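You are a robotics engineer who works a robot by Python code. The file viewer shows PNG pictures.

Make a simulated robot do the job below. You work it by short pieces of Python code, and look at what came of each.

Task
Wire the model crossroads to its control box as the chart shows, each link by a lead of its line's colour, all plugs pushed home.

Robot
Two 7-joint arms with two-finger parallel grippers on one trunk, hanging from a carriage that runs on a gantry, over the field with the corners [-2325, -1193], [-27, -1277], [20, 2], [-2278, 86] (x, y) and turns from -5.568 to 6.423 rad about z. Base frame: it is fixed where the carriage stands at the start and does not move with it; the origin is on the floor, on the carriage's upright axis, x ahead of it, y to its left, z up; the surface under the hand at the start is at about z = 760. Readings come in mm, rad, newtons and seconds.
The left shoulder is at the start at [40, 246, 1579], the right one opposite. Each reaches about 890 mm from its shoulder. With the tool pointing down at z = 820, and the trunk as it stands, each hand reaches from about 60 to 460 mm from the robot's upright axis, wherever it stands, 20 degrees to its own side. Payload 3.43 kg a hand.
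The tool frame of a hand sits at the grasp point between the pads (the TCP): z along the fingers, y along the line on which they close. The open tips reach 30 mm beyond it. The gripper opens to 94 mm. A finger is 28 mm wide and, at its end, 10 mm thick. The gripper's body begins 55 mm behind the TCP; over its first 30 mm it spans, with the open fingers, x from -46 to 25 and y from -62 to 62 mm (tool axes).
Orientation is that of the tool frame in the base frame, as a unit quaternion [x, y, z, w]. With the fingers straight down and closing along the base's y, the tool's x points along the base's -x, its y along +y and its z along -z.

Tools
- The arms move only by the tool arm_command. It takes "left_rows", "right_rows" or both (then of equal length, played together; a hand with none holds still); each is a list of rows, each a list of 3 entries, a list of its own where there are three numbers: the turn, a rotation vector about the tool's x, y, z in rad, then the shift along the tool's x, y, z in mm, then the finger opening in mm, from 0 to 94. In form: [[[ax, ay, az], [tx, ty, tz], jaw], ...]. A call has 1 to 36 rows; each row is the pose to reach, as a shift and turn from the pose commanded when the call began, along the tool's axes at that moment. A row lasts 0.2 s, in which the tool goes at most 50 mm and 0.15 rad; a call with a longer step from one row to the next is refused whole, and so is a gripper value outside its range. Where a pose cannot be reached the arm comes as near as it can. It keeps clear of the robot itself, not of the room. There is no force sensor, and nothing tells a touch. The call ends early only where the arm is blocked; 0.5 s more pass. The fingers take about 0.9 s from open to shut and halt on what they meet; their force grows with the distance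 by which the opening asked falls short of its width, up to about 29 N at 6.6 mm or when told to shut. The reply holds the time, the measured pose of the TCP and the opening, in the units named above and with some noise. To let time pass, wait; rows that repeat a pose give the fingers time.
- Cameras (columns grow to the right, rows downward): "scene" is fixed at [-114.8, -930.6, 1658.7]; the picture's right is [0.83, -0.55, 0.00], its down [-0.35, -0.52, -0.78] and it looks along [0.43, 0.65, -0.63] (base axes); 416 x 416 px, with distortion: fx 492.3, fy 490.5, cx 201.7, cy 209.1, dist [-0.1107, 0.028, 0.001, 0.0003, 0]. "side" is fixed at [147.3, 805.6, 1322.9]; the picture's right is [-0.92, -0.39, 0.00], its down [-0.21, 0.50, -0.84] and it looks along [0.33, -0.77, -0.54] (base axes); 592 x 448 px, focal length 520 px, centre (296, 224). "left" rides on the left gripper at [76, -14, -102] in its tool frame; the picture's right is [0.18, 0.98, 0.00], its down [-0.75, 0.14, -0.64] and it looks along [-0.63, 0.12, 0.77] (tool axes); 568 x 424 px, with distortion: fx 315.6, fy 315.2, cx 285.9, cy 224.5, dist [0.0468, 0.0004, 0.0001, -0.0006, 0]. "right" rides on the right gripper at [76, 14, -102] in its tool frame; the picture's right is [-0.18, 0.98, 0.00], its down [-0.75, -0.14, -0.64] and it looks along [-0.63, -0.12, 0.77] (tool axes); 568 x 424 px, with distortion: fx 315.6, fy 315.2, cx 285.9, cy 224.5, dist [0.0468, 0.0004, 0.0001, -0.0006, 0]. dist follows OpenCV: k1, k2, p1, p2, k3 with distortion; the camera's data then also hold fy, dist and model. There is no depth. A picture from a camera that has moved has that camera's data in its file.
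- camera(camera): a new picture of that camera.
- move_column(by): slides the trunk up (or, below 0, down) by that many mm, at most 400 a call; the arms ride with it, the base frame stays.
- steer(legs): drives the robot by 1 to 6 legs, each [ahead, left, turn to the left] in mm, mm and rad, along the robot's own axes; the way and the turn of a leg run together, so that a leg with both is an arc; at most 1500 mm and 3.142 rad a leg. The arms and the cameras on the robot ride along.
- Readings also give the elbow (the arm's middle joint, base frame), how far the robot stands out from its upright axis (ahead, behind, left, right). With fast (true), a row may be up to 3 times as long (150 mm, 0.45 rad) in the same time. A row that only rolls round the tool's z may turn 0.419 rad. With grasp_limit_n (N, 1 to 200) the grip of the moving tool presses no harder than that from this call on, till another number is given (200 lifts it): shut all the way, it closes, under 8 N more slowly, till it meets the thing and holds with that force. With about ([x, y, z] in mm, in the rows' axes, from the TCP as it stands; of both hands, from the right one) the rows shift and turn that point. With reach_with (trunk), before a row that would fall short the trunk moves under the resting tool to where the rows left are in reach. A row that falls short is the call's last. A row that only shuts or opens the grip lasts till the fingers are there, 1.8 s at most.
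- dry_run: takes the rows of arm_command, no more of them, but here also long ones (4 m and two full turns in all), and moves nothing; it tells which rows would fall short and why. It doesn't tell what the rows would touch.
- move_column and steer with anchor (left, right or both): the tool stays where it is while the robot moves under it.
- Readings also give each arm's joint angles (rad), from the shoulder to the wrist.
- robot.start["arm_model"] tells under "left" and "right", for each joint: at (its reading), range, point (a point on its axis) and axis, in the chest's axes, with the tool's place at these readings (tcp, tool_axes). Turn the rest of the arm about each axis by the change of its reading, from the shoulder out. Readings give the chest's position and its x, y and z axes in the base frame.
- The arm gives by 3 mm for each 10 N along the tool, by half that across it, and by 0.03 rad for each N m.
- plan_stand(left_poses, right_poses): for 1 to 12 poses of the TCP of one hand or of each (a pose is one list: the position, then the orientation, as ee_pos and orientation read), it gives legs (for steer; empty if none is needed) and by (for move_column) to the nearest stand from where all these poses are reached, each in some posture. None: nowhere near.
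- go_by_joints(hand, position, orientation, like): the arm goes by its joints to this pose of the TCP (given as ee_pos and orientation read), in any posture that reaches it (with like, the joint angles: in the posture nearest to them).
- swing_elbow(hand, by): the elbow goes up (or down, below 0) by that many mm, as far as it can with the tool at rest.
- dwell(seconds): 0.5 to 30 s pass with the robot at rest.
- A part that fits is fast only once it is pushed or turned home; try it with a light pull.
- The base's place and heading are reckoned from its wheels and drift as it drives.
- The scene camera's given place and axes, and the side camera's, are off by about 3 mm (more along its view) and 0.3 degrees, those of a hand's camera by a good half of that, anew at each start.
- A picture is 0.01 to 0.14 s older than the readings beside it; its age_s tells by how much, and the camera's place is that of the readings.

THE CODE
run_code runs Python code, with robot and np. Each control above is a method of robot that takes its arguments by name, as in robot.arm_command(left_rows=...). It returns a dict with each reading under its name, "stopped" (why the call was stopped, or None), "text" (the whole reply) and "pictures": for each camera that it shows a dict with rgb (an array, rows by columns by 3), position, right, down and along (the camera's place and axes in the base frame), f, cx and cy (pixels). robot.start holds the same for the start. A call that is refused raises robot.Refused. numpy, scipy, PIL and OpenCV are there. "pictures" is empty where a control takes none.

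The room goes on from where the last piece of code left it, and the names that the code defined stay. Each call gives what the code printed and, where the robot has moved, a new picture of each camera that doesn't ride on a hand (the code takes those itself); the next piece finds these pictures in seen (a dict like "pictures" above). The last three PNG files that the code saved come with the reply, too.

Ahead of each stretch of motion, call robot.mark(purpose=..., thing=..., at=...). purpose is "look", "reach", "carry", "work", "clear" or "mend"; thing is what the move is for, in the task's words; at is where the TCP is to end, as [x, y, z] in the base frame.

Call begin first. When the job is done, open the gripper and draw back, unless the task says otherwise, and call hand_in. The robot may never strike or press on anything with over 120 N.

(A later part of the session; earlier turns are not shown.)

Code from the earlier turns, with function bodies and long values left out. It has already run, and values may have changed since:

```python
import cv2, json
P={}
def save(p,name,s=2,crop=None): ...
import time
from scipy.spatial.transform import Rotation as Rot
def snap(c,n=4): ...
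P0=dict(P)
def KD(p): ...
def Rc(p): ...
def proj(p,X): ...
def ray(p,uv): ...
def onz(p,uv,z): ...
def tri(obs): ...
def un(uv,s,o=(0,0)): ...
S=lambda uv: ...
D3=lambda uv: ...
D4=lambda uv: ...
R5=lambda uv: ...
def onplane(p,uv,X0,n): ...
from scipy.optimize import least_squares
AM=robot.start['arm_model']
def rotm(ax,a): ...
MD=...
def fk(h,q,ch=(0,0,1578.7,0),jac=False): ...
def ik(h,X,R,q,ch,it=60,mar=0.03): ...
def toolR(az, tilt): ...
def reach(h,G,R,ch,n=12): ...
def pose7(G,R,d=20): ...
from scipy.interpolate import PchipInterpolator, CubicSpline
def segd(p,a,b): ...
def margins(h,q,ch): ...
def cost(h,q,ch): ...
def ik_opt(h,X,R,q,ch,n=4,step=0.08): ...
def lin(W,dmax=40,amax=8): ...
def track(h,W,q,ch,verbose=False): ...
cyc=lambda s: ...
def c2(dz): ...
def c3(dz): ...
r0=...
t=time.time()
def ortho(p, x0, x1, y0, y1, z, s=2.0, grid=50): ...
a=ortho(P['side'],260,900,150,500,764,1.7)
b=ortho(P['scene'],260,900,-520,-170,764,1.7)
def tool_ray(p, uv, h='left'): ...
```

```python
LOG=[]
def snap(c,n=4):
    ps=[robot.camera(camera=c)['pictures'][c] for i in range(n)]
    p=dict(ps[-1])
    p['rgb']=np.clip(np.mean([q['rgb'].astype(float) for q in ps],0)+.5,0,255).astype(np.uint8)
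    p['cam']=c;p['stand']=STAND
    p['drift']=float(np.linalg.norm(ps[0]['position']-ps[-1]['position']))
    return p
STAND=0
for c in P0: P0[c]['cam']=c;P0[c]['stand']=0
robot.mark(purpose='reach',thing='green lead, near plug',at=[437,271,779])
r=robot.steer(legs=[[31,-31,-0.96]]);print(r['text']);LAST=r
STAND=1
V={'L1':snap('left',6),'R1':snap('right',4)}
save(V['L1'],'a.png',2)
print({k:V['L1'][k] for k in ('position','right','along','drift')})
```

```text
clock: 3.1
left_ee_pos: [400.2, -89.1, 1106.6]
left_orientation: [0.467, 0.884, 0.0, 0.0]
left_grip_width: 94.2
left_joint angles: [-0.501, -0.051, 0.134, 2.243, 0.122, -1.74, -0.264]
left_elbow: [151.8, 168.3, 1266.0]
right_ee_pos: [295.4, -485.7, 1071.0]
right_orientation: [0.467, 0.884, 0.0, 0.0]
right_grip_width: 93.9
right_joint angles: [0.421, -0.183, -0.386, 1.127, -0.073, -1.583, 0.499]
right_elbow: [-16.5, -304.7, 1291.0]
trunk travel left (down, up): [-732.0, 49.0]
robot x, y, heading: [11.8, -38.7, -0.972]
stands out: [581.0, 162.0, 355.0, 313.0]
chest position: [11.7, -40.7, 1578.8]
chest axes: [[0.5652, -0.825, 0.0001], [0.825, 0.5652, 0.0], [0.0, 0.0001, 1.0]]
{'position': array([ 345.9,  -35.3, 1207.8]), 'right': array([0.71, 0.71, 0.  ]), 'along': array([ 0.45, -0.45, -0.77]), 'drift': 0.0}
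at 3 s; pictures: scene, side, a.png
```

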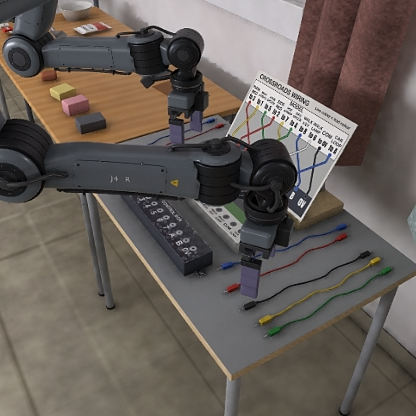

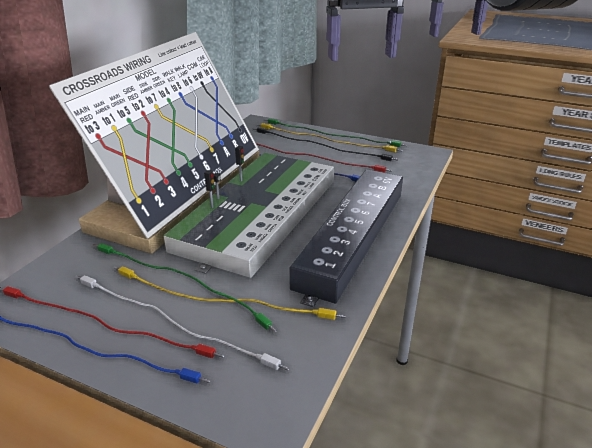

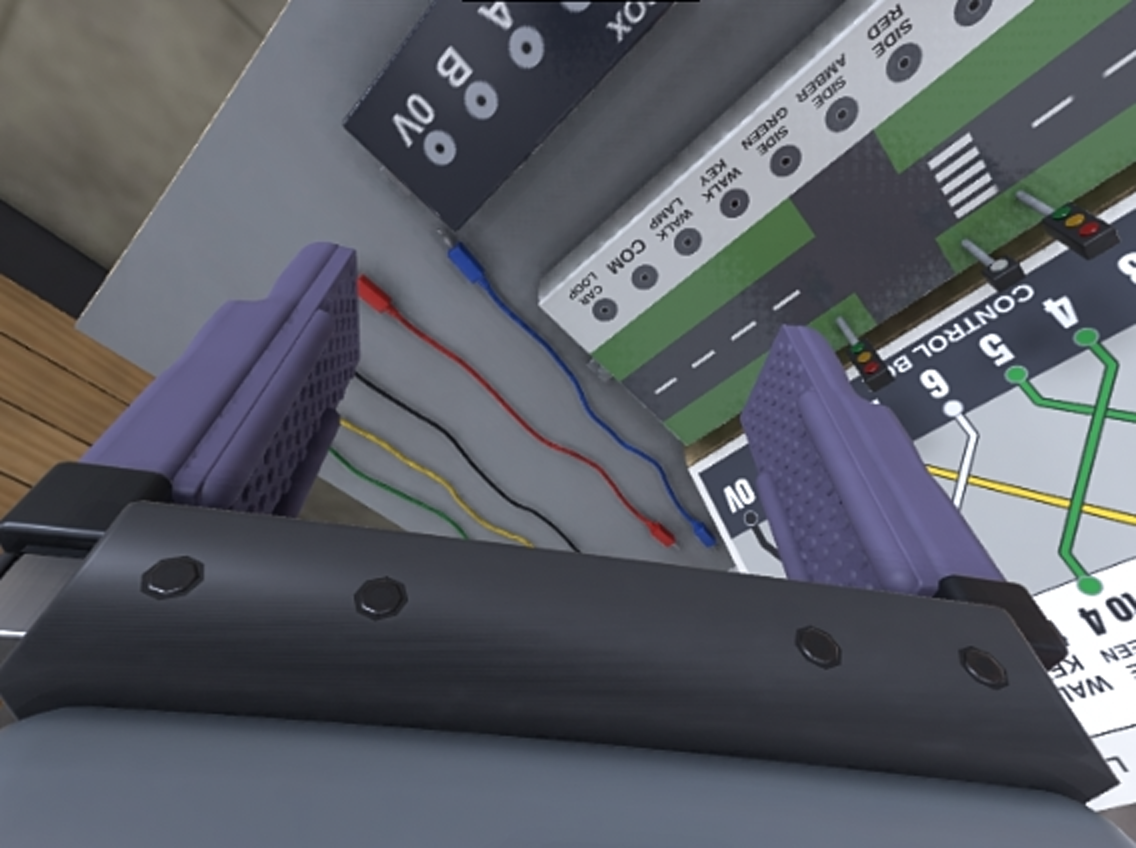

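```python
from scipy.ndimage import map_coordinates, gaussian_filter
ROW={'M':np.array([527.2,153.4,797.5,np.radians(-2.26)]),'B':np.array([378.6,158.6,807.7,np.radians(-2.1)])}
PITCH=[35.93]
def sock(k,i,row=None,pitch=None):
    r=(ROW if row is None else row)[k];pt=PITCH[0] if pitch is None else pitch
    return np.array([r[0]+np.sin(r[3])*pt*i,r[1]-np.cos(r[3])*pt*i,r[2]])
CAL={'left':np.zeros(6),'right':np.zeros(6),'side':np.zeros(6),'scene':np.zeros(6)}
ST={0:np.zeros(3),1:np.zeros(3)}
def stand_tf(s):
    Rz=rotm((0,0,1),s[2]);c=np.array([450.,0,0]);return Rz,c-Rz@c+np.array([s[0],s[1],0])
def cor(p,cal=None,st=None):
    c=(CAL if cal is None else cal)[p['cam']];M=Rc(p)
    pos=p['position']+c[:3]@M;M=Rot.from_rotvec(c[3:]).as_matrix().T@M
    if p['cam'] in('left','right'):
        Rz,t=stand_tf((ST if st is None else st)[p['stand']]);pos=Rz@pos+t;M=M@Rz.T
    q=dict(p);q['position']=pos;q['right'],q['down'],q['along']=M;return q
def samp(img,uv):
    return map_coordinates(img,[uv[:,1],uv[:,0]],order=1,mode='nearest')
def ring(p,k,i,R0=9.0,search=7,dbg=False):
    # p: corrected camera. returns pixel of the ring's centre, inlier share, radius, offset in the plane
    X0=sock(k,i);uv0=proj(p,X0)[0];H,W=p['rgb'].shape[:2]
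    if (X0-p['position'])@p['along']<20 or not(6<uv0[0]<W-6 and 5<uv0[1]<H-6):return None
    g=p['rgb'].astype(float).mean(2);sg=1 if k=='M' else -1
    sat=p['rgb'].astype(float).max(2)-p['rgb'].astype(float).min(2)
    th=np.linspace(0,2*np.pi,48,endpoint=False);U=np.c_[np.cos(th),np.sin(th),0*th]
    px=np.linalg.norm(X0-p['position'])/p['f']
    o=np.arange(-search,search+.1,.7);O=np.array([[a,b,0] for a in o for b in o])
    w=max(1.5,1.2*px)
    def val(C,r):
        Q=(C[:,None,:]+r*U[None]).reshape(-1,3);return samp(g,proj(p,Q)).reshape(len(C),-1)
    sc=np.clip(sg*(val(X0+O,R0+w)-val(X0+O,R0-w)),-10,45).mean(1);C=X0+O[sc.argmax()]
    if sc.max()<14:return None
    for it in range(2):
        rr=np.linspace(R0-1.6*w,R0+1.6*w,33)
        Q=(C+rr[None,:,None]*U[:,None,:]).reshape(-1,3);uv=proj(p,Q)
        v=sg*samp(g,uv).reshape(48,-1);s=samp(sat,uv).reshape(48,-1).max(1)
        inside=((uv[:,0]>1)&(uv[:,0]<W-2)&(uv[:,1]>1)&(uv[:,1]<H-2)).reshape(48,-1).all(1)
        d=np.clip(np.diff(v,axis=1),0,None)**2;rm=(rr[1:]+rr[:-1])/2
        con=v[:,-4:].mean(1)-v[:,:4].mean(1);ok=(con>.5*np.percentile(con,75))&(con>15)&(s<42)&inside
        if ok.sum()<16:return None
        re=(d*rm).sum(1)/(d.sum(1)+1e-9);E=(re[:,None]*U[:,:2])[ok]
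        f=least_squares(lambda a:np.r_[np.linalg.norm(E-a[:2],axis=1)-a[2],.7*(a[2]-R0)],[0,0,R0],loss='soft_l1',f_scale=.15*px)
        C=C+[f.x[0],f.x[1],0]
    res=np.abs(f.fun[:-1]);q=(res<.5*px).sum()/48
    return proj(p,C)[0],q,f.x[2],(C-X0)[:2]
OBS={}
def detect(name,qmin=.6,search=7,show=True):
    p=cor(V[name]);L=[]
    for k in 'MB':
        for i in range(10):
            r=ring(p,k,i,search=search)
            if r is not None and r[1]>=qmin:
                L.append((k,i,r[0]))
                if show:print(name,k,i,r[0],'q%.2f r%.2f'%(r[1],r[2]),r[3])
    OBS[name]=L;return L
V.update({'L0':P0['left'],'R0':P0['right'],'side0':P0['side'],'scene0':P0['scene']})
for n in ('L0','R0','L1'):detect(n)
```

```text
L0 M 0 [170.43 210.85] q0.60 r8.80 [ 0.75 -2.09]
L0 M 5 [ 44.96 189.76] q0.98 r9.12 [ 1.18 -3.89]
L0 M 6 [ 17.15 185.07] q1.00 r9.04 [ 1.21 -4.21]
L0 B 1 [137.66 121.17] q1.00 r9.17 [ 0.84 -1.75]
L0 B 2 [106.75 114.34] q1.00 r9.16 [ 0.66 -2.26]
L0 B 3 [ 74.69 107.37] q1.00 r9.12 [ 0.71 -2.6 ]
L0 B 4 [41.22 99.94] q0.96 r9.14 [ 0.65 -2.88]
R0 M 0 [459.85  13.77] q0.83 r9.02 [ 0.79 -0.18]
R0 M 1 [421.37  21.15] q1.00 r9.03 [0.76 0.01]
R0 M 2 [383.85  28.18] q1.00 r9.02 [ 0.75 -0.18]
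R0 M 3 [347.61  34.8 ] q1.00 r9.05 [ 0.79 -0.27]
R0 M 4 [312.46  40.84] q1.00 r9.01 [ 0.66 -0.25]
R0 M 5 [278.23  46.65] q1.00 r9.09 [ 0.66 -0.15]
R0 M 6 [244.56  52.13] q1.00 r9.07 [ 0.6  -0.19]
R0 M 7 [211.48  57.35] q1.00 r9.06 [ 0.57 -0.22]
R0 M 8 [178.9  62.4] q1.00 r9.04 [ 0.61 -0.24]
R0 M 9 [146.74  67.08] q1.00 r9.02 [ 0.53 -0.16]
L1 M 3 [451.46  31.  ] q1.00 r9.07 [-1.44  2.01]
L1 M 4 [420.34  56.87] q1.00 r9.06 [-1.44  1.78]
L1 M 5 [392.31  80.1 ] q1.00 r9.10 [-1.47  1.6 ]
L1 M 6 [366.74 101.25] q1.00 r9.09 [-1.46  1.29]
L1 M 7 [343.39 120.49] q1.00 r9.15 [-1.49  1.08]
L1 M 8 [321.88 138.2 ] q1.00 r9.10 [-1.47  0.83]
L1 M 9 [301.99 154.52] q1.00 r9.03 [-1.5   0.65]
L1 B 7 [262.75  23.3 ] q1.00 r9.18 [-1.59  1.68]
L1 B 8 [240.06  49.76] q1.00 r9.13 [-1.67  1.37]
L1 B 9 [219.45  73.52] q1.00 r9.12 [-1.79  1.27]
at 3 s; pictures: none, as the robot has not moved
```

```python
MS={'left':[],'right':[]}
def addmount(h,r,p):
    Rt=Rot.from_quat(r[h+'_orientation']).as_matrix();X=np.array(r[h+'_ee_pos'])
    MS[h].append((Rt.T@(p['position']-X),Rt.T@Rc(p).T))
for h,n in (('left','L'),('right','R')):
    addmount(h,robot.start,V[n+'0']);addmount(h,LAST,V[n+'1'])
def mount(h):
    return np.mean([m[0] for m in MS[h]],0),Rot.from_matrix([m[1] for m in MS[h]]).mean().as_matrix()
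print([m[0] for m in MS['left']],[m[0] for m in MS['right']])
def toolpose(p,world=True):
    # tool pose from the (noise-free) given camera pose
    t,Rm=mount(p['cam']);Rt=Rc(p).T@Rm.T;X=p['position']-Rt@t
    if world:
        Rz,tt=stand_tf(ST[p['stand']]);X=Rz@X+tt;Rt=Rz@Rt
    return X,Rt
def now(h):
    p=robot.camera(camera=h)['pictures'][h];p['cam']=h;p['stand']=STAND;return p
GZ=20.
def aztilt(R,near=None):
    y=R[:,1];az=np.degrees(np.arctan2(y[0],-y[1]))
    if near is not None: az+=360*np.round((near-az)/360)
    u=np.array([np.cos(np.radians(az)),np.sin(np.radians(az)),0])
    return az,np.degrees(np.arctan2(R[:,2]@u,-R[2,2]))
print(aztilt(toolR(152,48)),aztilt(toolR(-30,-28)))
AZ={'left':124.,'right':124.};JAW={'left':94.,'right':94.};OFF={'left':(np.zeros(3),np.zeros(3)),'right':(np.zeros(3),np.zeros(3))}
def plan(h,W,v=42,w=0.13,jaw=None,jspan=(0,1),start=None,Rend=None,nmin=2,ease=2.5):
    # W: waypoints (x,y,z,az,tilt) of the grip point; returns world poses for each row
    X0,R0=toolpose(now(h)) if start is None else start
    a0,t0=aztilt(R0,AZ[h]);W=np.array([list(X0+GZ*R0[:,2])+[a0,t0]]+[list(x) for x in W],float)
    r0=Rot.from_matrix(toolR(a0,t0).T@R0).as_rotvec();r1=np.zeros(3) if Rend is None else Rot.from_matrix(toolR(*W[-1,3:5]).T@Rend).as_rotvec()
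    d=np.diff(W,axis=0);seg=np.maximum(np.maximum(np.linalg.norm(d[:,:3],axis=1)/v,np.radians(np.linalg.norm(d[:,3:],axis=1))/w),1e-3)
    s=np.r_[0,np.cumsum(seg)];f=PchipInterpolator(s,W);ss=np.linspace(0,s[-1],300);Q=f(ss)
    Rs=np.array([toolR(q[3],q[4]) for q in Q]);u=ss/s[-1]
    Rs=Rs@Rot.from_rotvec(np.outer(1-u,r0)+np.outer(u,r1)).as_matrix();Xs=Q[:,:3]-GZ*Rs[:,:,2]
    dt=np.maximum(np.linalg.norm(np.diff(Xs,axis=0),axis=1)/v,Rot.from_matrix(np.einsum('nji,njk->nik',Rs[:-1],Rs[1:])).magnitude()/w)+1e-9
    T_=np.r_[0,np.cumsum(dt)];n=max(int(np.ceil(T_[-1]+ease)),nmin)
    tt=np.linspace(0,n,n*20+1);e=min(ease,n/2);sp=np.minimum(1,np.minimum(tt,n-tt)/e);c=np.cumsum(sp);c=(c-c[0])/(c[-1]-c[0])
    tq=c[20::20]*T_[-1];out=[]
    j0=JAW[h];j1=j0 if jaw is None else jaw
    for k,t in enumerate(tq):
        sq=np.interp(t,T_,ss);q=f(sq);uu=sq/s[-1]
        R=toolR(q[3],q[4])@Rot.from_rotvec((1-uu)*r0+uu*r1).as_matrix()
        fj=np.clip(((k+1)/n-jspan[0])/(jspan[1]-jspan[0]),0,1)
        out.append((q[:3]-GZ*R[:,2],R,j0+(j1-j0)*fj))
    return dict(h=h,start=(X0,R0),poses=out,az=W[-1,3])
def rows_of(pl,ref=None,poses=None):
    X0,R0=pl['start'] if ref is None else ref
    return [[[float(a) for a in Rot.from_matrix(R0.T@R).as_rotvec()],[float(a) for a in R0.T@(X-X0)],float(j)] for X,R,j in (pl['poses'] if poses is None else poses)]
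def dry(pl):
    ps=pl['poses']
    if len(ps)>36: ps=[ps[int(i)] for i in np.linspace(0,len(ps)-1,36)]
    t=robot.dry_run(**{pl['h']+'_rows':rows_of(pl,poses=ps)})['text'];print(len(pl['poses']),'rows:',t);return 'every row' in t
def report(h,r,quiet=False):
    global LAST
    LAST=r;p=now(h);addmount(h,r,p);X,R=toolpose(p);a,t=aztilt(R,AZ[h]);AZ[h]=a
    if not quiet:print('t=%.1f'%r['clock'],'G',X+GZ*R[:,2],'az %.2f tilt %.2f'%(a,t),'jaw',r[h+'_grip_width'],'q',np.array(r[h+'_joint angles']),'chest z',r['chest position'][2],'stopped',r['stopped'])
    return X,R
def run(pl,check=True,**kw):
    h=pl['h']
    if check and not dry(pl): raise RuntimeError('out of reach')
    ps=pl['poses'];ref=pl['start']
    for k in range(0,len(ps),36):
        r=robot.arm_command(**{h+'_rows':rows_of(pl,ref,ps[k:k+36])},**kw);ref=ps[min(k+35,len(ps)-1)][:2]
        if r['stopped'] or 'short' in r['text']: print(r['text']);break
    AZ[h]=pl['az'];JAW[h]=ps[-1][2];X,R=report(h,r)
    print('  miss',X-ps[-1][0],'rot deg',np.degrees(Rot.from_matrix(R@ps[-1][1].T).as_rotvec()))
    return r
def chest(): 
    r=LAST;return (*r['chest position'],np.arctan2(r['chest axes'][0][1],r['chest axes'][0][0]))
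ch=chest();print(ch,fk('left',LAST['left_joint angles'],ch)[0],toolpose(V['L1'])[0])
Rz=rotm((0,0,1),ch[3]);g=Rz@[250,-300,0]+[ch[0],ch[1],1130]
plR=plan('right',[(*g,124.3,0)]);dry(plR)
ch2=(ch[0],ch[1],1479,ch[3])
r=track('left',[(470,255,860,152,48),(428,276,768,152,48),(340,300,900,150,20),(480,150,920,130,-20),(524,81,860,120,-42),(524,81,812,120,-42),(524,120,900,100,-20),(590,245,850,-10,45),(625,240,765,-10,45),(550,230,900,60,20),(374,13,890,180,-45),(374,13,822,180,-45)],[0.41,0.96,-1.75,0.98,-0.8,0.31,2.02],ch2,True)
```

```text
[array([  77.4 ,  -16.3 , -100.75]), array([  75.05,  -14.53, -101.2 ])] [array([  76.6,   13.2, -101.2]), array([  76.47,   12.83, -102.3 ])]
(np.float64(152.0), np.float64(48.00000000000001)) (np.float64(-29.999999999999996), np.float64(-28.000000000000004))
(11.7, -40.7, 1578.8, np.float64(-0.9701467024514053)) [ 400.63  -90.27 1107.05] [ 401.57  -89.56 1106.8 ]
13 rows: every row is in reach
[470. 255. 860. 152.  48.] 0.47 4 [ 0.62  1.09 -2.03  1.   -1.    0.59  1.91]
[428. 276. 768. 152.  48.] 0.48 2 [ 0.36  0.75 -2.09  0.53 -0.78  0.81  1.98]
[340. 300. 900. 150.  20.] 0.62 3 [-0.17  1.55 -1.55  1.89 -0.17 -0.19  2.05]
[480. 150. 920. 130. -20.] 0.50 3 [-0.15  1.6  -1.54  1.97  0.5  -0.36  1.49]
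[524.  81. 860. 120. -42.] 0.62 3 [-0.28  1.27 -1.35  1.56  0.79 -0.1   1.27]
[524.  81. 812. 120. -42.] 0.71 4 [-0.33  1.11 -1.21  1.36  0.71 -0.01  1.25]
[524. 120. 900. 100. -20.] 0.72 3 [-0.01  1.58 -1.48  1.79  0.23 -0.06  1.12]
[590. 245. 850. -10.  45.] 0.55 4 [-0.34  1.2  -1.42  1.37  0.91 -0.59 -1.13]
[625. 240. 765. -10.  45.] 0.63 4 [-0.26  0.92 -1.32  0.86  0.71 -0.38 -1.03]
[550. 230. 900.  60.  20.] 0.72 3 [ 0.09  1.55 -1.38  1.79 -0.48 -0.53  0.58]
[374.  13. 890. 180. -45.] 0.06 4 [-0.66  0.36 -0.7   1.84  1.38 -0.59  0.58]
[374.  13. 822. 180. -45.] 0.23 4 [-0.66  0.18 -0.5   1.58  1.11 -0.43  0.71]
at 3 s; pictures: scene, side
```

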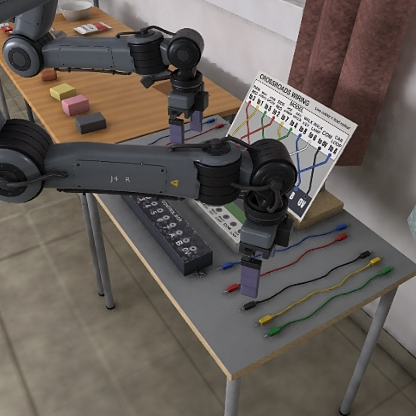

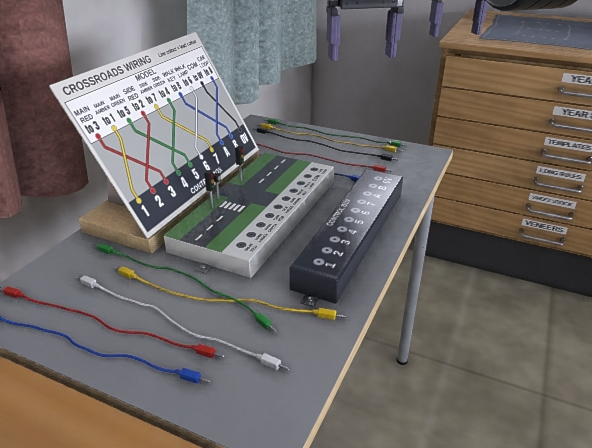

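```python
for h,yy in (('left',-14),('right',14)):
    Rt=np.array(AM[h]['tool_axes']).T;p=V[h[0].upper()+'0']
    MS[h]+= [(np.array([76.2,yy,-101.8]),Rt.T@Rc(p).T)]*6
def dryW(W,dz=0,h='left'):
    X0,R0=toolpose(now(h));ps=[]
    for w in W:
        R=toolR(w[3],w[4]);ps.append((np.array(w[:3],float)+[0,0,dz]-GZ*R[:,2],R,30))
    print(robot.dry_run(**{h+'_rows':rows_of({'start':(X0,R0),'poses':ps})})['text'])
Wg=[(450,150,960,140,20),(470,255,860,152,48),(428,276,768,152,48),(340,300,900,150,20),(480,150,920,130,-20),(524,81,860,120,-42),(524,81,812,120,-42),(524,120,900,100,-20),(560,200,900,45,10),(590,245,850,-10,45),(625,240,765,-10,45),(550,230,900,60,20),(450,130,900,120,-10),(374,13,890,180,-45),(374,13,822,180,-45)]
for dz in (50,100,150):dryW(Wg,dz)
```

```text
left hand would fall short: row 3, 13 (row 3: the arm is stretched; short by 19.0 mm and 0.0 rad; another posture of the arm reaches the last pose; with reach_with the robot looks for a place from which the rows are in reach)
left hand would fall short: row 1, 2, 3, 4, 5, 6, 7, 8, 10, 13, 14, 15 (row 1: the arm would meet the robot's body; short by 230.0 mm and 0.419 rad; another posture of the arm reaches the last pose; with reach_with the robot looks for a place from which the rows are in reach)
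left hand would fall short: row 1, 2, 3, 4, 5, 6, 7, 8, 13, 14, 15 (row 1: the arm would meet the robot's body; short by 234.0 mm and 0.419 rad; another posture of the arm reaches the last pose; with reach_with the robot looks for a place from which the rows are in reach)
at 3 s; pictures: scene, side
```

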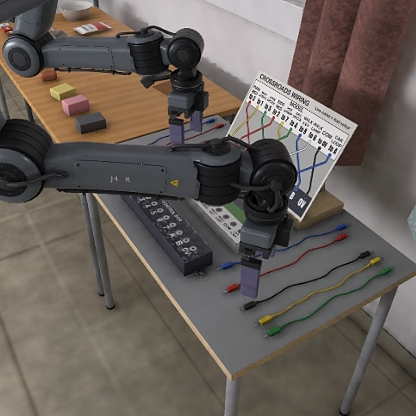

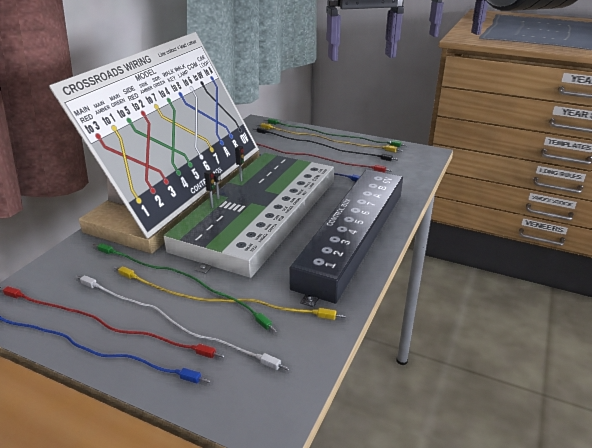

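```python
ch=chest();R=toolR(152,48);G=np.array([470,255,975.]);X=G-GZ*R[:,2]
qh,e=ik_opt('left',X,R,[0.62,1.09,-2.03,1,-1,0.59,1.91],ch,n=30);print(qh,e,margins('left',qh,ch))
q0=np.array(LAST['left_joint angles'])
for u in np.linspace(0,1,9):
    q=q0+(qh-q0)*u;x,r_,pts=fk('left',q,ch);print('%.2f'%u,x,'wrist',pts[5],'elbow',pts[3],'%.2f'%margins('left',q,ch).min())
```

```text
[ 0.65  1.14 -2.02  1.08 -1.02  0.56  1.92] 0.003879446649917789 [1.8  1.42 0.55 1.04 0.44 1.45 1.09 1.26 2.45 3.24 3.72]
0.00 [ 400.63  -90.27 1107.05] wrist [ 400.58  -90.01 1297.05] elbow [ 150.08  169.75 1266.92] 0.03
0.12 [ 391.47 -217.07 1095.5 ] wrist [ 362.48 -173.19 1278.07] elbow [ 211.09  155.19 1251.65] 0.33
0.25 [ 337.62 -305.15 1078.89] wrist [ 313.72 -219.19 1246.64] elbow [ 272.29  140.18 1248.69] 0.56
0.38 [ 270.14 -327.41 1037.58] wrist [ 279.02 -223.15 1196.17] elbow [ 331.83  127.27 1257.81] 0.71
0.50 [ 230.74 -277.45  972.99] wrist [ 279.97 -188.65 1133.58] elbow [ 387.81  118.72 1278.28] 0.85
0.62 [ 246.68 -169.08  910.35] wrist [ 326.11 -123.34 1076.78] elbow [ 438.14  116.43 1308.83] 0.87
0.75 [314.61 -27.95 883.18] wrist [ 410.82  -35.28 1046.85] elbow [ 480.56  121.85 1347.56] 0.73
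0.88 [405.02 118.4  911.1 ] wrist [ 513.63   68.59 1058.82] elbow [ 512.81  135.89 1391.81] 0.59
1.00 [483.12 248.02 988.38] wrist [ 607.79  181.73 1115.52] elbow [ 532.91  158.64 1438.19] 0.44
at 3 s; pictures: none, as the robot has not moved
```

```python
for W in ([(425,60,985,132,12),(475,252,955,152,48)],[(420,40,980,128,5),(475,252,955,152,48)],[(430,100,960,135,15),(475,252,950,152,48)]):
    plL=plan('left',W,jaw=28,jspan=(0.1,.8));dry(plL)
```

```text
13 rows: every row is in reach
14 rows: left hand would fall short: row 5 (row 5: the arm would meet the robot's body; short by 9.0 mm and 0.0 rad; another posture of the arm reaches the last pose; with reach_with the robot looks for a place from which the rows are in reach)
14 rows: every row is in reach
at 3 s; pictures: scene, side
```

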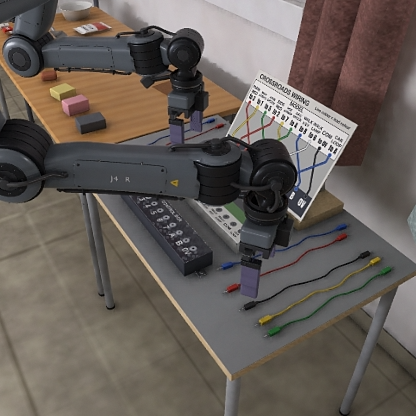

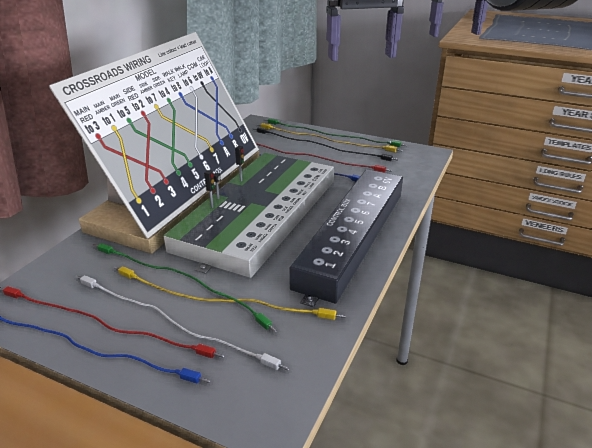

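```python
plL=plan('left',[(430,60,985,132,12),(500,238,952,152,48)],jaw=28,jspan=(0.1,.8))
plR=plan('right',[(*g,124.3,0)],nmin=len(plL['poses']))
print(len(plL['poses']),len(plR['poses']))
assert dry(plL)
robot.mark(purpose='reach',thing='green lead, near plug',at=[513,231,965])
r=robot.arm_command(left_rows=rows_of(plL),right_rows=rows_of(plR));print(r['text'])
JAW['left']=28;AZ['left']=152;X,R=report('left',r);report('right',r)
print(X-plL['poses'][-1][0])
V['L2']=snap('left');save(V['L2'],'a.png',2)
```

```text
13 13
13 rows: every row is in reach
clock: 5.8
left_ee_pos: [462.9, 136.5, 983.5]
left_orientation: [0.339, 0.917, 0.072, -0.198]
left_grip_width: 45.3
left_joint angles: [-0.386, -0.051, 0.7, 1.698, 0.15, -1.758, -0.606]
left_elbow: [186.4, 159.2, 1253.9]
right_ee_pos: [51.2, -441.9, 1121.9]
right_orientation: [0.467, 0.884, 0.0, 0.0]
right_grip_width: 93.9
right_joint angles: [-0.199, -0.147, 0.04, 2.047, -0.469, -1.873, 0.384]
right_elbow: [-148.8, -155.2, 1246.0]
right hand out of reach, approached as far as the arm can: row 8 (row 8: the arm would meet the robot's body; short by 8.0 mm and 0.0 rad)
left joints allow a turn about the tool's z of: [3.316, -0.175]
right joints allow a turn about the tool's z of: [3.316, 0.0]
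trunk travel left (down, up): [-732.0, 49.0]
robot x, y, heading: [11.8, -38.7, -0.972]
stands out: [404.0, 145.0, 550.0, 311.0]
chest position: [11.8, -40.6, 1578.6]
chest axes: [[0.5649, -0.8252, 0.0], [0.8252, 0.5649, 0.0002], [-0.0001, -0.0001, 1.0]]
t=5.8 G [457.59 139.66 964.83] az 139.40 tilt 24.29 jaw 45.3 q [-0.39 -0.05  0.7   1.7   0.15 -1.76 -0.61] chest z 1578.6 stopped None
t=5.8 G [  50.97 -440.87 1102.02] az 124.33 tilt 0.03 jaw 93.9 q [-0.2  -0.15  0.04  2.05 -0.47 -1.87  0.38] chest z 1578.6 stopped None
[-49.25 -96.67  17.68]
at 6 s; pictures: scene, side, a.png
```

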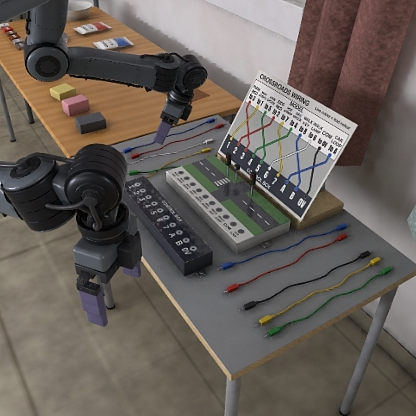

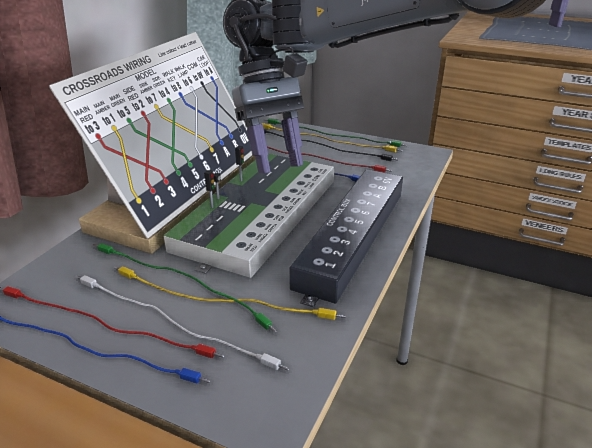

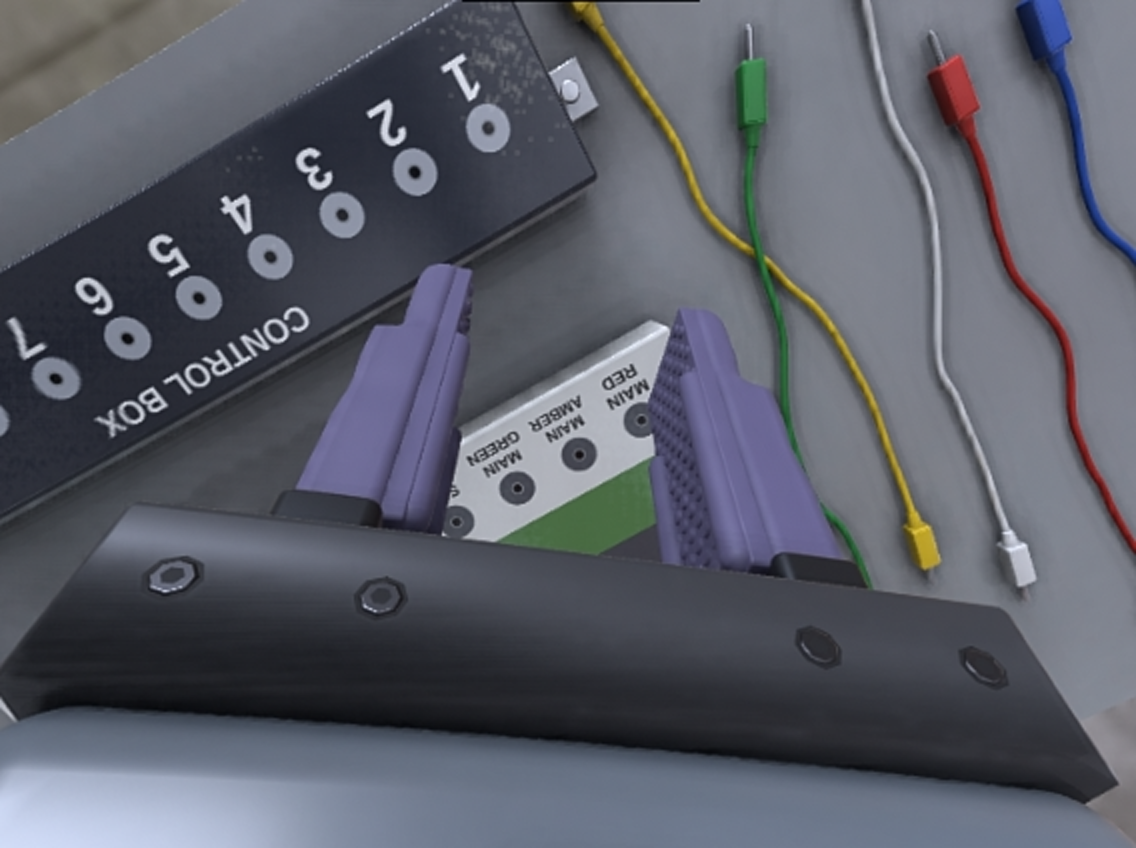

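```python
ch=chest();q=np.array(LAST['left_joint angles']);X,R,_=fk('left',q,ch)
for sgn in (1,-1):
    qq=q.copy();Np=None
    for k in range(60):
        N=np.linalg.svd(fk('left',qq,ch,True)[3])[2][-1]
        if Np is None: N=N*np.sign(N[2])*sgn
        elif N@Np<0:N=-N
        Np=N;q2,e=ik('left',X,R,qq+.1*N,ch,mar=0)
        if e>.5 or np.linalg.norm(q2-qq)<.01:break
        qq=q2
        if k%5==0:m=margins('left',qq,ch);print(sgn,qq,fk('left',qq,ch)[2][3],'%.2f/%d'%(m.min(),m.argmin()))
    print('end',qq)
dryW([(500,238,842,152,48),(428,276,768,152,48),(340,300,900,150,20),(480,150,920,130,-20),(524,81,860,120,-42),(524,81,812,120,-42),(524,120,900,100,-20),(560,200,900,45,10),(590,245,850,-10,45),(625,240,765,-10,45),(550,230,900,60,20),(450,130,900,120,-10),(374,13,890,180,-45),(374,13,822,180,-45)],110)
detect('L2');
```

```text
1 [-0.38 -0.06  0.73  1.7   0.07 -1.76 -0.55] [ 178.86  150.85 1254.5 ] 0.11/7
1 [-0.33 -0.1   0.86  1.69 -0.33 -1.76 -0.29] [ 177.99  132.85 1250.45] 0.03/7
1 [-0.25 -0.12  1.    1.65 -0.72 -1.79 -0.03] [ 187.16  113.09 1245.48] -0.02/7
1 [-0.15 -0.12  1.15  1.59 -1.1  -1.84  0.22] [ 205.28   90.59 1240.81] -0.05/7
1 [-0.02 -0.11  1.32  1.51 -1.47 -1.95  0.44] [ 230.67   60.99 1238.44] -0.11/7
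end [-0.02 -0.11  1.32  1.51 -1.47 -1.95  0.44]
-1 [-0.39 -0.04  0.67  1.7   0.23 -1.76 -0.66] [ 182.11  157.45 1255.74] 0.15/7
-1 [-0.41  0.03  0.54  1.67  0.63 -1.78 -0.92] [ 197.21  172.07 1258.01] 0.23/5
-1 [-0.41  0.12  0.41  1.61  1.02 -1.82 -1.18] [ 221.73  184.46 1260.22] 0.18/5
-1 [-0.4   0.24  0.26  1.53  1.39 -1.92 -1.41] [ 255.9   197.6  1265.59] 0.08/4
end [-0.4   0.27  0.22  1.51  1.46 -1.94 -1.45]
left hand would fall short: row 4, 5, 6, 7, 9, 12, 13, 14 (row 4: the arm would meet the robot's body; short by 137.0 mm and 0.559 rad; another posture of the arm reaches the last pose; with reach_with the robot looks for a place from which the rows are in reach)
L2 M 0 [320.3 209.6] q0.65 r9.22 [ 0.33 -0.11]
L2 M 1 [289.09 226.7 ] q1.00 r9.07 [ 0.38 -0.49]
L2 M 2 [258.17 243.67] q1.00 r9.14 [ 0.45 -1.1 ]
L2 B 0 [243.62  63.7 ] q1.00 r9.15 [0.24 0.18]
L2 B 1 [207.09  85.61] q1.00 r9.17 [ 0.2  -0.01]
L2 B 2 [170.62 107.15] q1.00 r9.20 [ 0.12 -0.68]
L2 B 3 [134.73 128.  ] q1.00 r9.19 [ 0.01 -1.1 ]
L2 B 4 [ 99.02 148.52] q1.00 r9.22 [-0.06 -1.57]
L2 B 5 [ 63.43 168.75] q1.00 r9.26 [-0.11 -1.99]
L2 B 6 [ 27.68 188.78] q1.00 r9.23 [-0.18 -2.49]
at 6 s; pictures: scene, side
```

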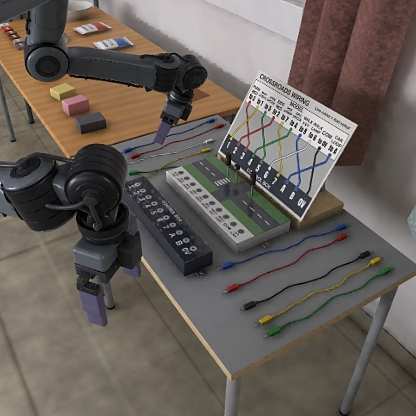

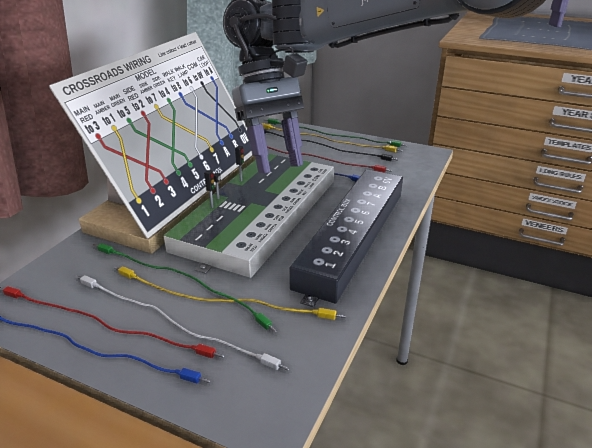

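```python
R=toolR(152,48);G=np.array([500,238,952.]);X=G-GZ*R[:,2]
qh,e=ik_opt('left',X,R,[0.62,1.09,-2.03,1,-1,0.59,1.91],ch,n=30);print(qh,e,margins('left',qh,ch))
q0=np.array(LAST['left_joint angles']);x0=fk('left',q0,ch)[0]
def jpath(qh):
    out=[]
    for u in np.linspace(0,1,9):
        q=q0+(qh-q0)*u;x,r_,pts=fk('left',q,ch);out.append((u,x,pts[5],segd(x,x0,X),margins('left',q,ch).min()))
    return out
for o in jpath(qh):print(*o)
qq=qh.copy()
for sgn in (1,-1):
    qq=qh.copy();Np=None
    for k in range(40):
        N=np.linalg.svd(fk('left',qq,ch,True)[3])[2][-1]
        if Np is None: N=N*np.sign(N[2])*sgn
        elif N@Np<0:N=-N
        Np=N;q2,e=ik('left',X,R,qq+.1*N,ch,mar=0)
        if e>.5 or np.linalg.norm(q2-qq)<.01:break
        qq=q2
        if k%4==3:jp=jpath(qq);print(sgn,qq,'dev %.0f'%max(o[3] for o in jp),'zmin %.0f'%min(o[1][2] for o in jp),'%.2f'%margins('left',qq,ch).min())
```

```text
[ 0.64  0.97 -2.09  0.79 -1.05  0.72  1.84] 0.004554177056846739 [1.8  1.37 0.48 0.76 0.41 1.29 1.16 1.19 2.29 3.39 3.45]
0.0 [461.43 135.42 983.11] [ 521.35   84.69 1156.13] 0.0 0.13213569308846457
0.125 [528.11 -29.73 955.72] [ 522.59  -62.78 1142.74] 180.20112076927774 0.3337785582554604
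0.25 [ 526.53 -185.41  948.37] [ 484.65 -168.27 1132.9 ] 329.20102313035216 0.6055462350570262
0.375 [ 468.52 -281.23  934.06] [ 435.81 -216.35 1109.62] 419.5808984006328 0.7331043525855393
0.5 [ 398.42 -286.59  899.12] [ 406.64 -206.45 1071.2 ] 434.86994349742656 0.8606624701140524
0.625 [ 363.69 -203.96  857.64] [ 417.44 -148.52 1031.24] 374.79841186943463 0.8649585740089173
0.75 [384.22 -63.72 842.15] [ 470.86  -57.38 1011.13] 255.90448921913128 0.7147342888107007
0.875 [444.75  92.81 878.15] [ 552.36   51.65 1029.23] 114.49880546481235 0.564510003612484
1.0 [513.12 231.02 965.38] [ 637.79  164.73 1092.52] 0.0018196035308142232 0.4142857184142674
1 [ 0.53  0.94 -1.84  0.67 -1.23  0.61  1.67] dev 391 zmin 836 0.24
1 [ 0.45  0.89 -1.6   0.51 -1.37  0.48  1.51] dev 349 zmin 825 0.10
1 [ 0.42  0.8  -1.46  0.28 -1.47  0.38  1.34] dev 325 zmin 805 0.00
-1 [ 0.76  0.97 -2.33  0.89 -0.85  0.8   2.02] dev 478 zmin 847 0.23
-1 [ 0.86  0.95 -2.57  0.97 -0.63  0.85  2.2 ] dev 516 zmin 852 0.00
at 6 s; pictures: none, as the robot has not moved
```

```python
pl=plan('left',[(488,244,940,152,40)],jaw=28,jspan=(0,.6))
robot.mark(purpose='reach',thing='green lead, near plug',at=[499,238,855])
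run(pl)
V['L3']=snap('left')
r=robot.move_column(by=-95);report('left',r)
V['L4']=snap('left');save(V['L4'],'a.png',2)
for n in('L3','L4'):detect(n)
```

```text
6 rows: every row is in reach
t=7.3 G [487.45 243.38 940.11] az 152.13 tilt 40.25 jaw 27.9 q [-0.25  0.21  0.84  1.19  0.15 -1.83 -0.6 ] chest z 1578.6 stopped None
  miss [-0.48 -0.62  0.05] rot deg [0.1  0.23 0.13]
t=8.9 G [487.1  243.22 846.31] az 152.10 tilt 40.22 jaw 27.9 q [-0.25  0.21  0.83  1.18  0.19 -1.83 -0.63] chest z 1484.7 stopped None
L3 B 0 [121.39 109.47] q1.00 r9.22 [-0.29 -1.31]
L3 B 1 [ 74.21 120.7 ] q1.00 r9.22 [-0.36 -1.62]
L3 B 2 [ 23.7  132.41] q1.00 r9.24 [-0.44 -2.34]
L4 B 0 [43.67 39.48] q1.00 r9.28 [-1.86 -1.96]
at 9 s; pictures: scene, side, a.png
```

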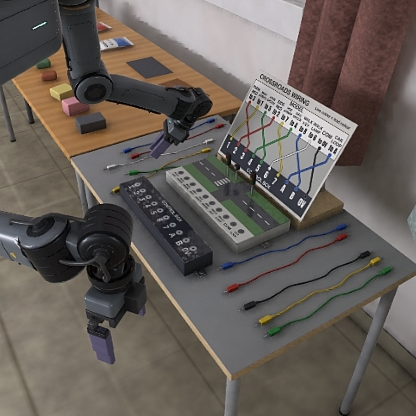

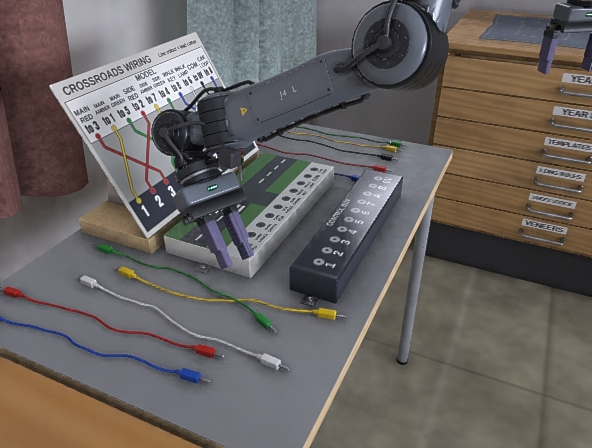

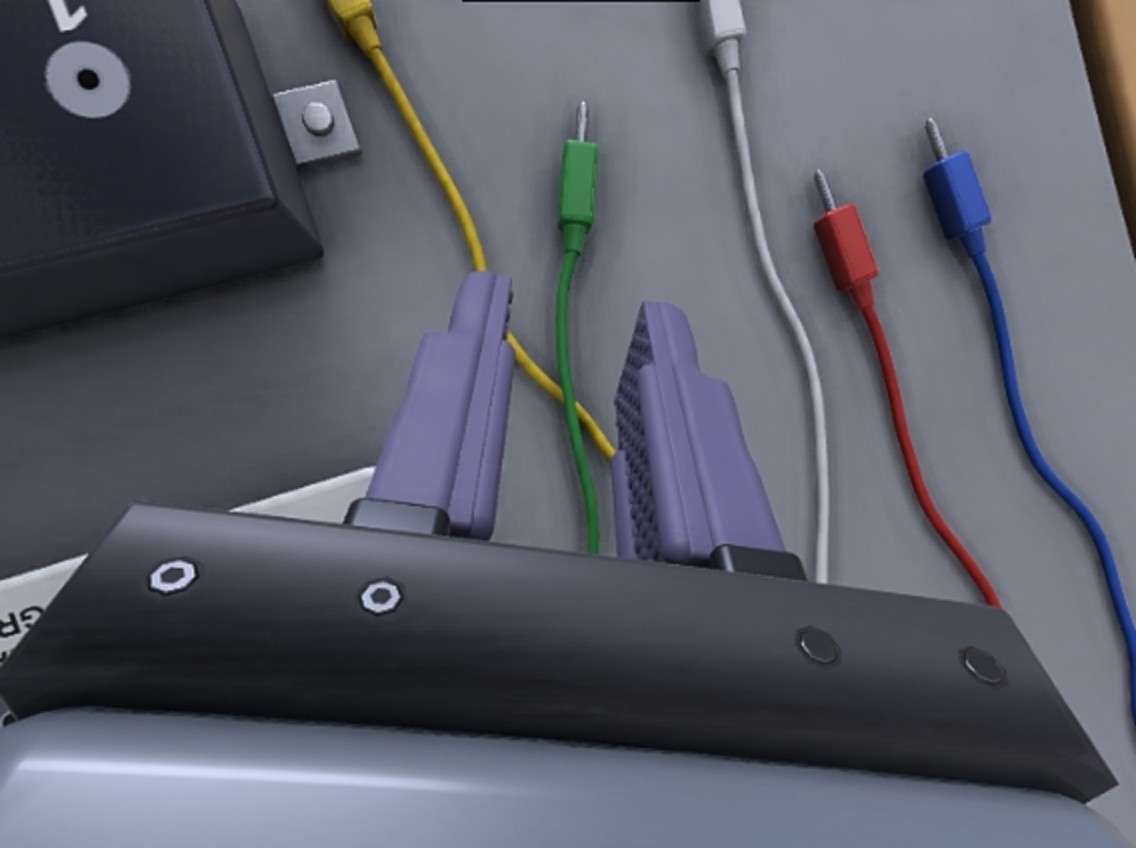

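```python
V['side1']=snap('side',8);V['scene1']=snap('scene',8)
for n in('side0','scene0','scene1','R1'):print(n,len(detect(n,qmin=.7,show=False)))
def BA(verbose=True,names=None):
    names=[n for n in OBS if len(OBS[n])] if names is None else names
    cams=['left','right','side','scene'];sts=[s for s in ST if s!=1]
    def unpack(x):
        row={'M':x[0:4],'B':x[4:8]};cal={c:x[9+6*i:15+6*i] for i,c in enumerate(cams)};st={1:np.zeros(3)}
        for i,s in enumerate(sts):st[s]=x[33+3*i:36+3*i]
        return row,x[8],cal,st
    def f(x,split=False):
        row,pt,cal,st=unpack(x);out=[]
        for n in names:
            p=cor(V[n],cal,st);Xs=np.array([sock(k,i,row,pt) for k,i,_ in OBS[n]]);uv=np.array([o[2] for o in OBS[n]])
            out.append((proj(p,Xs)-uv).ravel()/.15)
        if split:return out
        for c in cams:out.append(cal[c]/(np.array([2,2,2,.004,.004,.004]) if c in('left','right') else np.array([3,3,6,.006,.006,.006])))
        for s in sts:out.append(st[s]/np.array([6,6,.01]))
        out.append([(pt-36)/.1])
        return np.concatenate(out)
    x0=np.r_[ROW['M'],ROW['B'],PITCH[0],np.concatenate([CAL[c] for c in cams]),np.concatenate([ST[s] for s in sts])]
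    s=least_squares(f,x0,loss='soft_l1',f_scale=2,x_scale='jac')
    row,pt,cal,st=unpack(s.x);ROW.update(row);PITCH[0]=pt;CAL.update(cal);ST.update(st)
    if verbose:
        sd=np.sqrt(np.diag(np.linalg.inv(s.jac.T@s.jac)))
        print('M',ROW['M'][:3],np.degrees(ROW['M'][3]),'B',ROW['B'][:3],np.degrees(ROW['B'][3]),'pitch',pt,'sd',sd[:3])
        for c in cams:print(c,CAL[c][:3],np.degrees(CAL[c][3:]))
        print('sd left',sd[9:12],np.degrees(sd[12:15]),{k:(v[:2],np.degrees(v[2])) for k,v in ST.items()})
        print({n:round(float(np.sqrt(np.mean(o**2))*.15),2) for n,o in zip(names,f(s.x,True))})
BA()
save(V['L4'],'a.png',7,(260,40,400,150));save(V['L4'],'b.png',8,(390,45,510,165));save(V['L4'],'c.png',10,(10,10,80,70))
```

```text
side0 19
scene0 20
scene1 20
R1 0
M [523.27 150.26 801.47] -2.620809432927658 B [377.63 156.9  811.38] -2.6229079569644607 pitch 35.59681027632277 sd [0.69 0.96 0.97]
left [-3.7  -2.12  2.  ] [-0.12 -0.04  0.44]
right [-1.98 -2.35 -2.99] [ 0.32 -0.24  0.11]
side [-3.1  -2.77  8.89] [-0.08  0.55  0.28]
scene [-11.42  -0.09   9.88] [0.13 0.44 0.26]
sd left [1.11 0.49 0.76] [0.07 0.04 0.03] {0: (array([1.36, 0.58]), np.float64(-0.08341107069794476)), 1: (array([0., 0.]), np.float64(0.0))}
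{'L0': 0.1, 'R0': 0.06, 'L1': 0.08, 'L2': 0.11, 'L3': 0.11, 'L4': 0.37, 'side0': 0.04, 'scene0': 0.08, 'scene1': 0.07}
at 9 s; pictures: a.png, b.png, c.png
```

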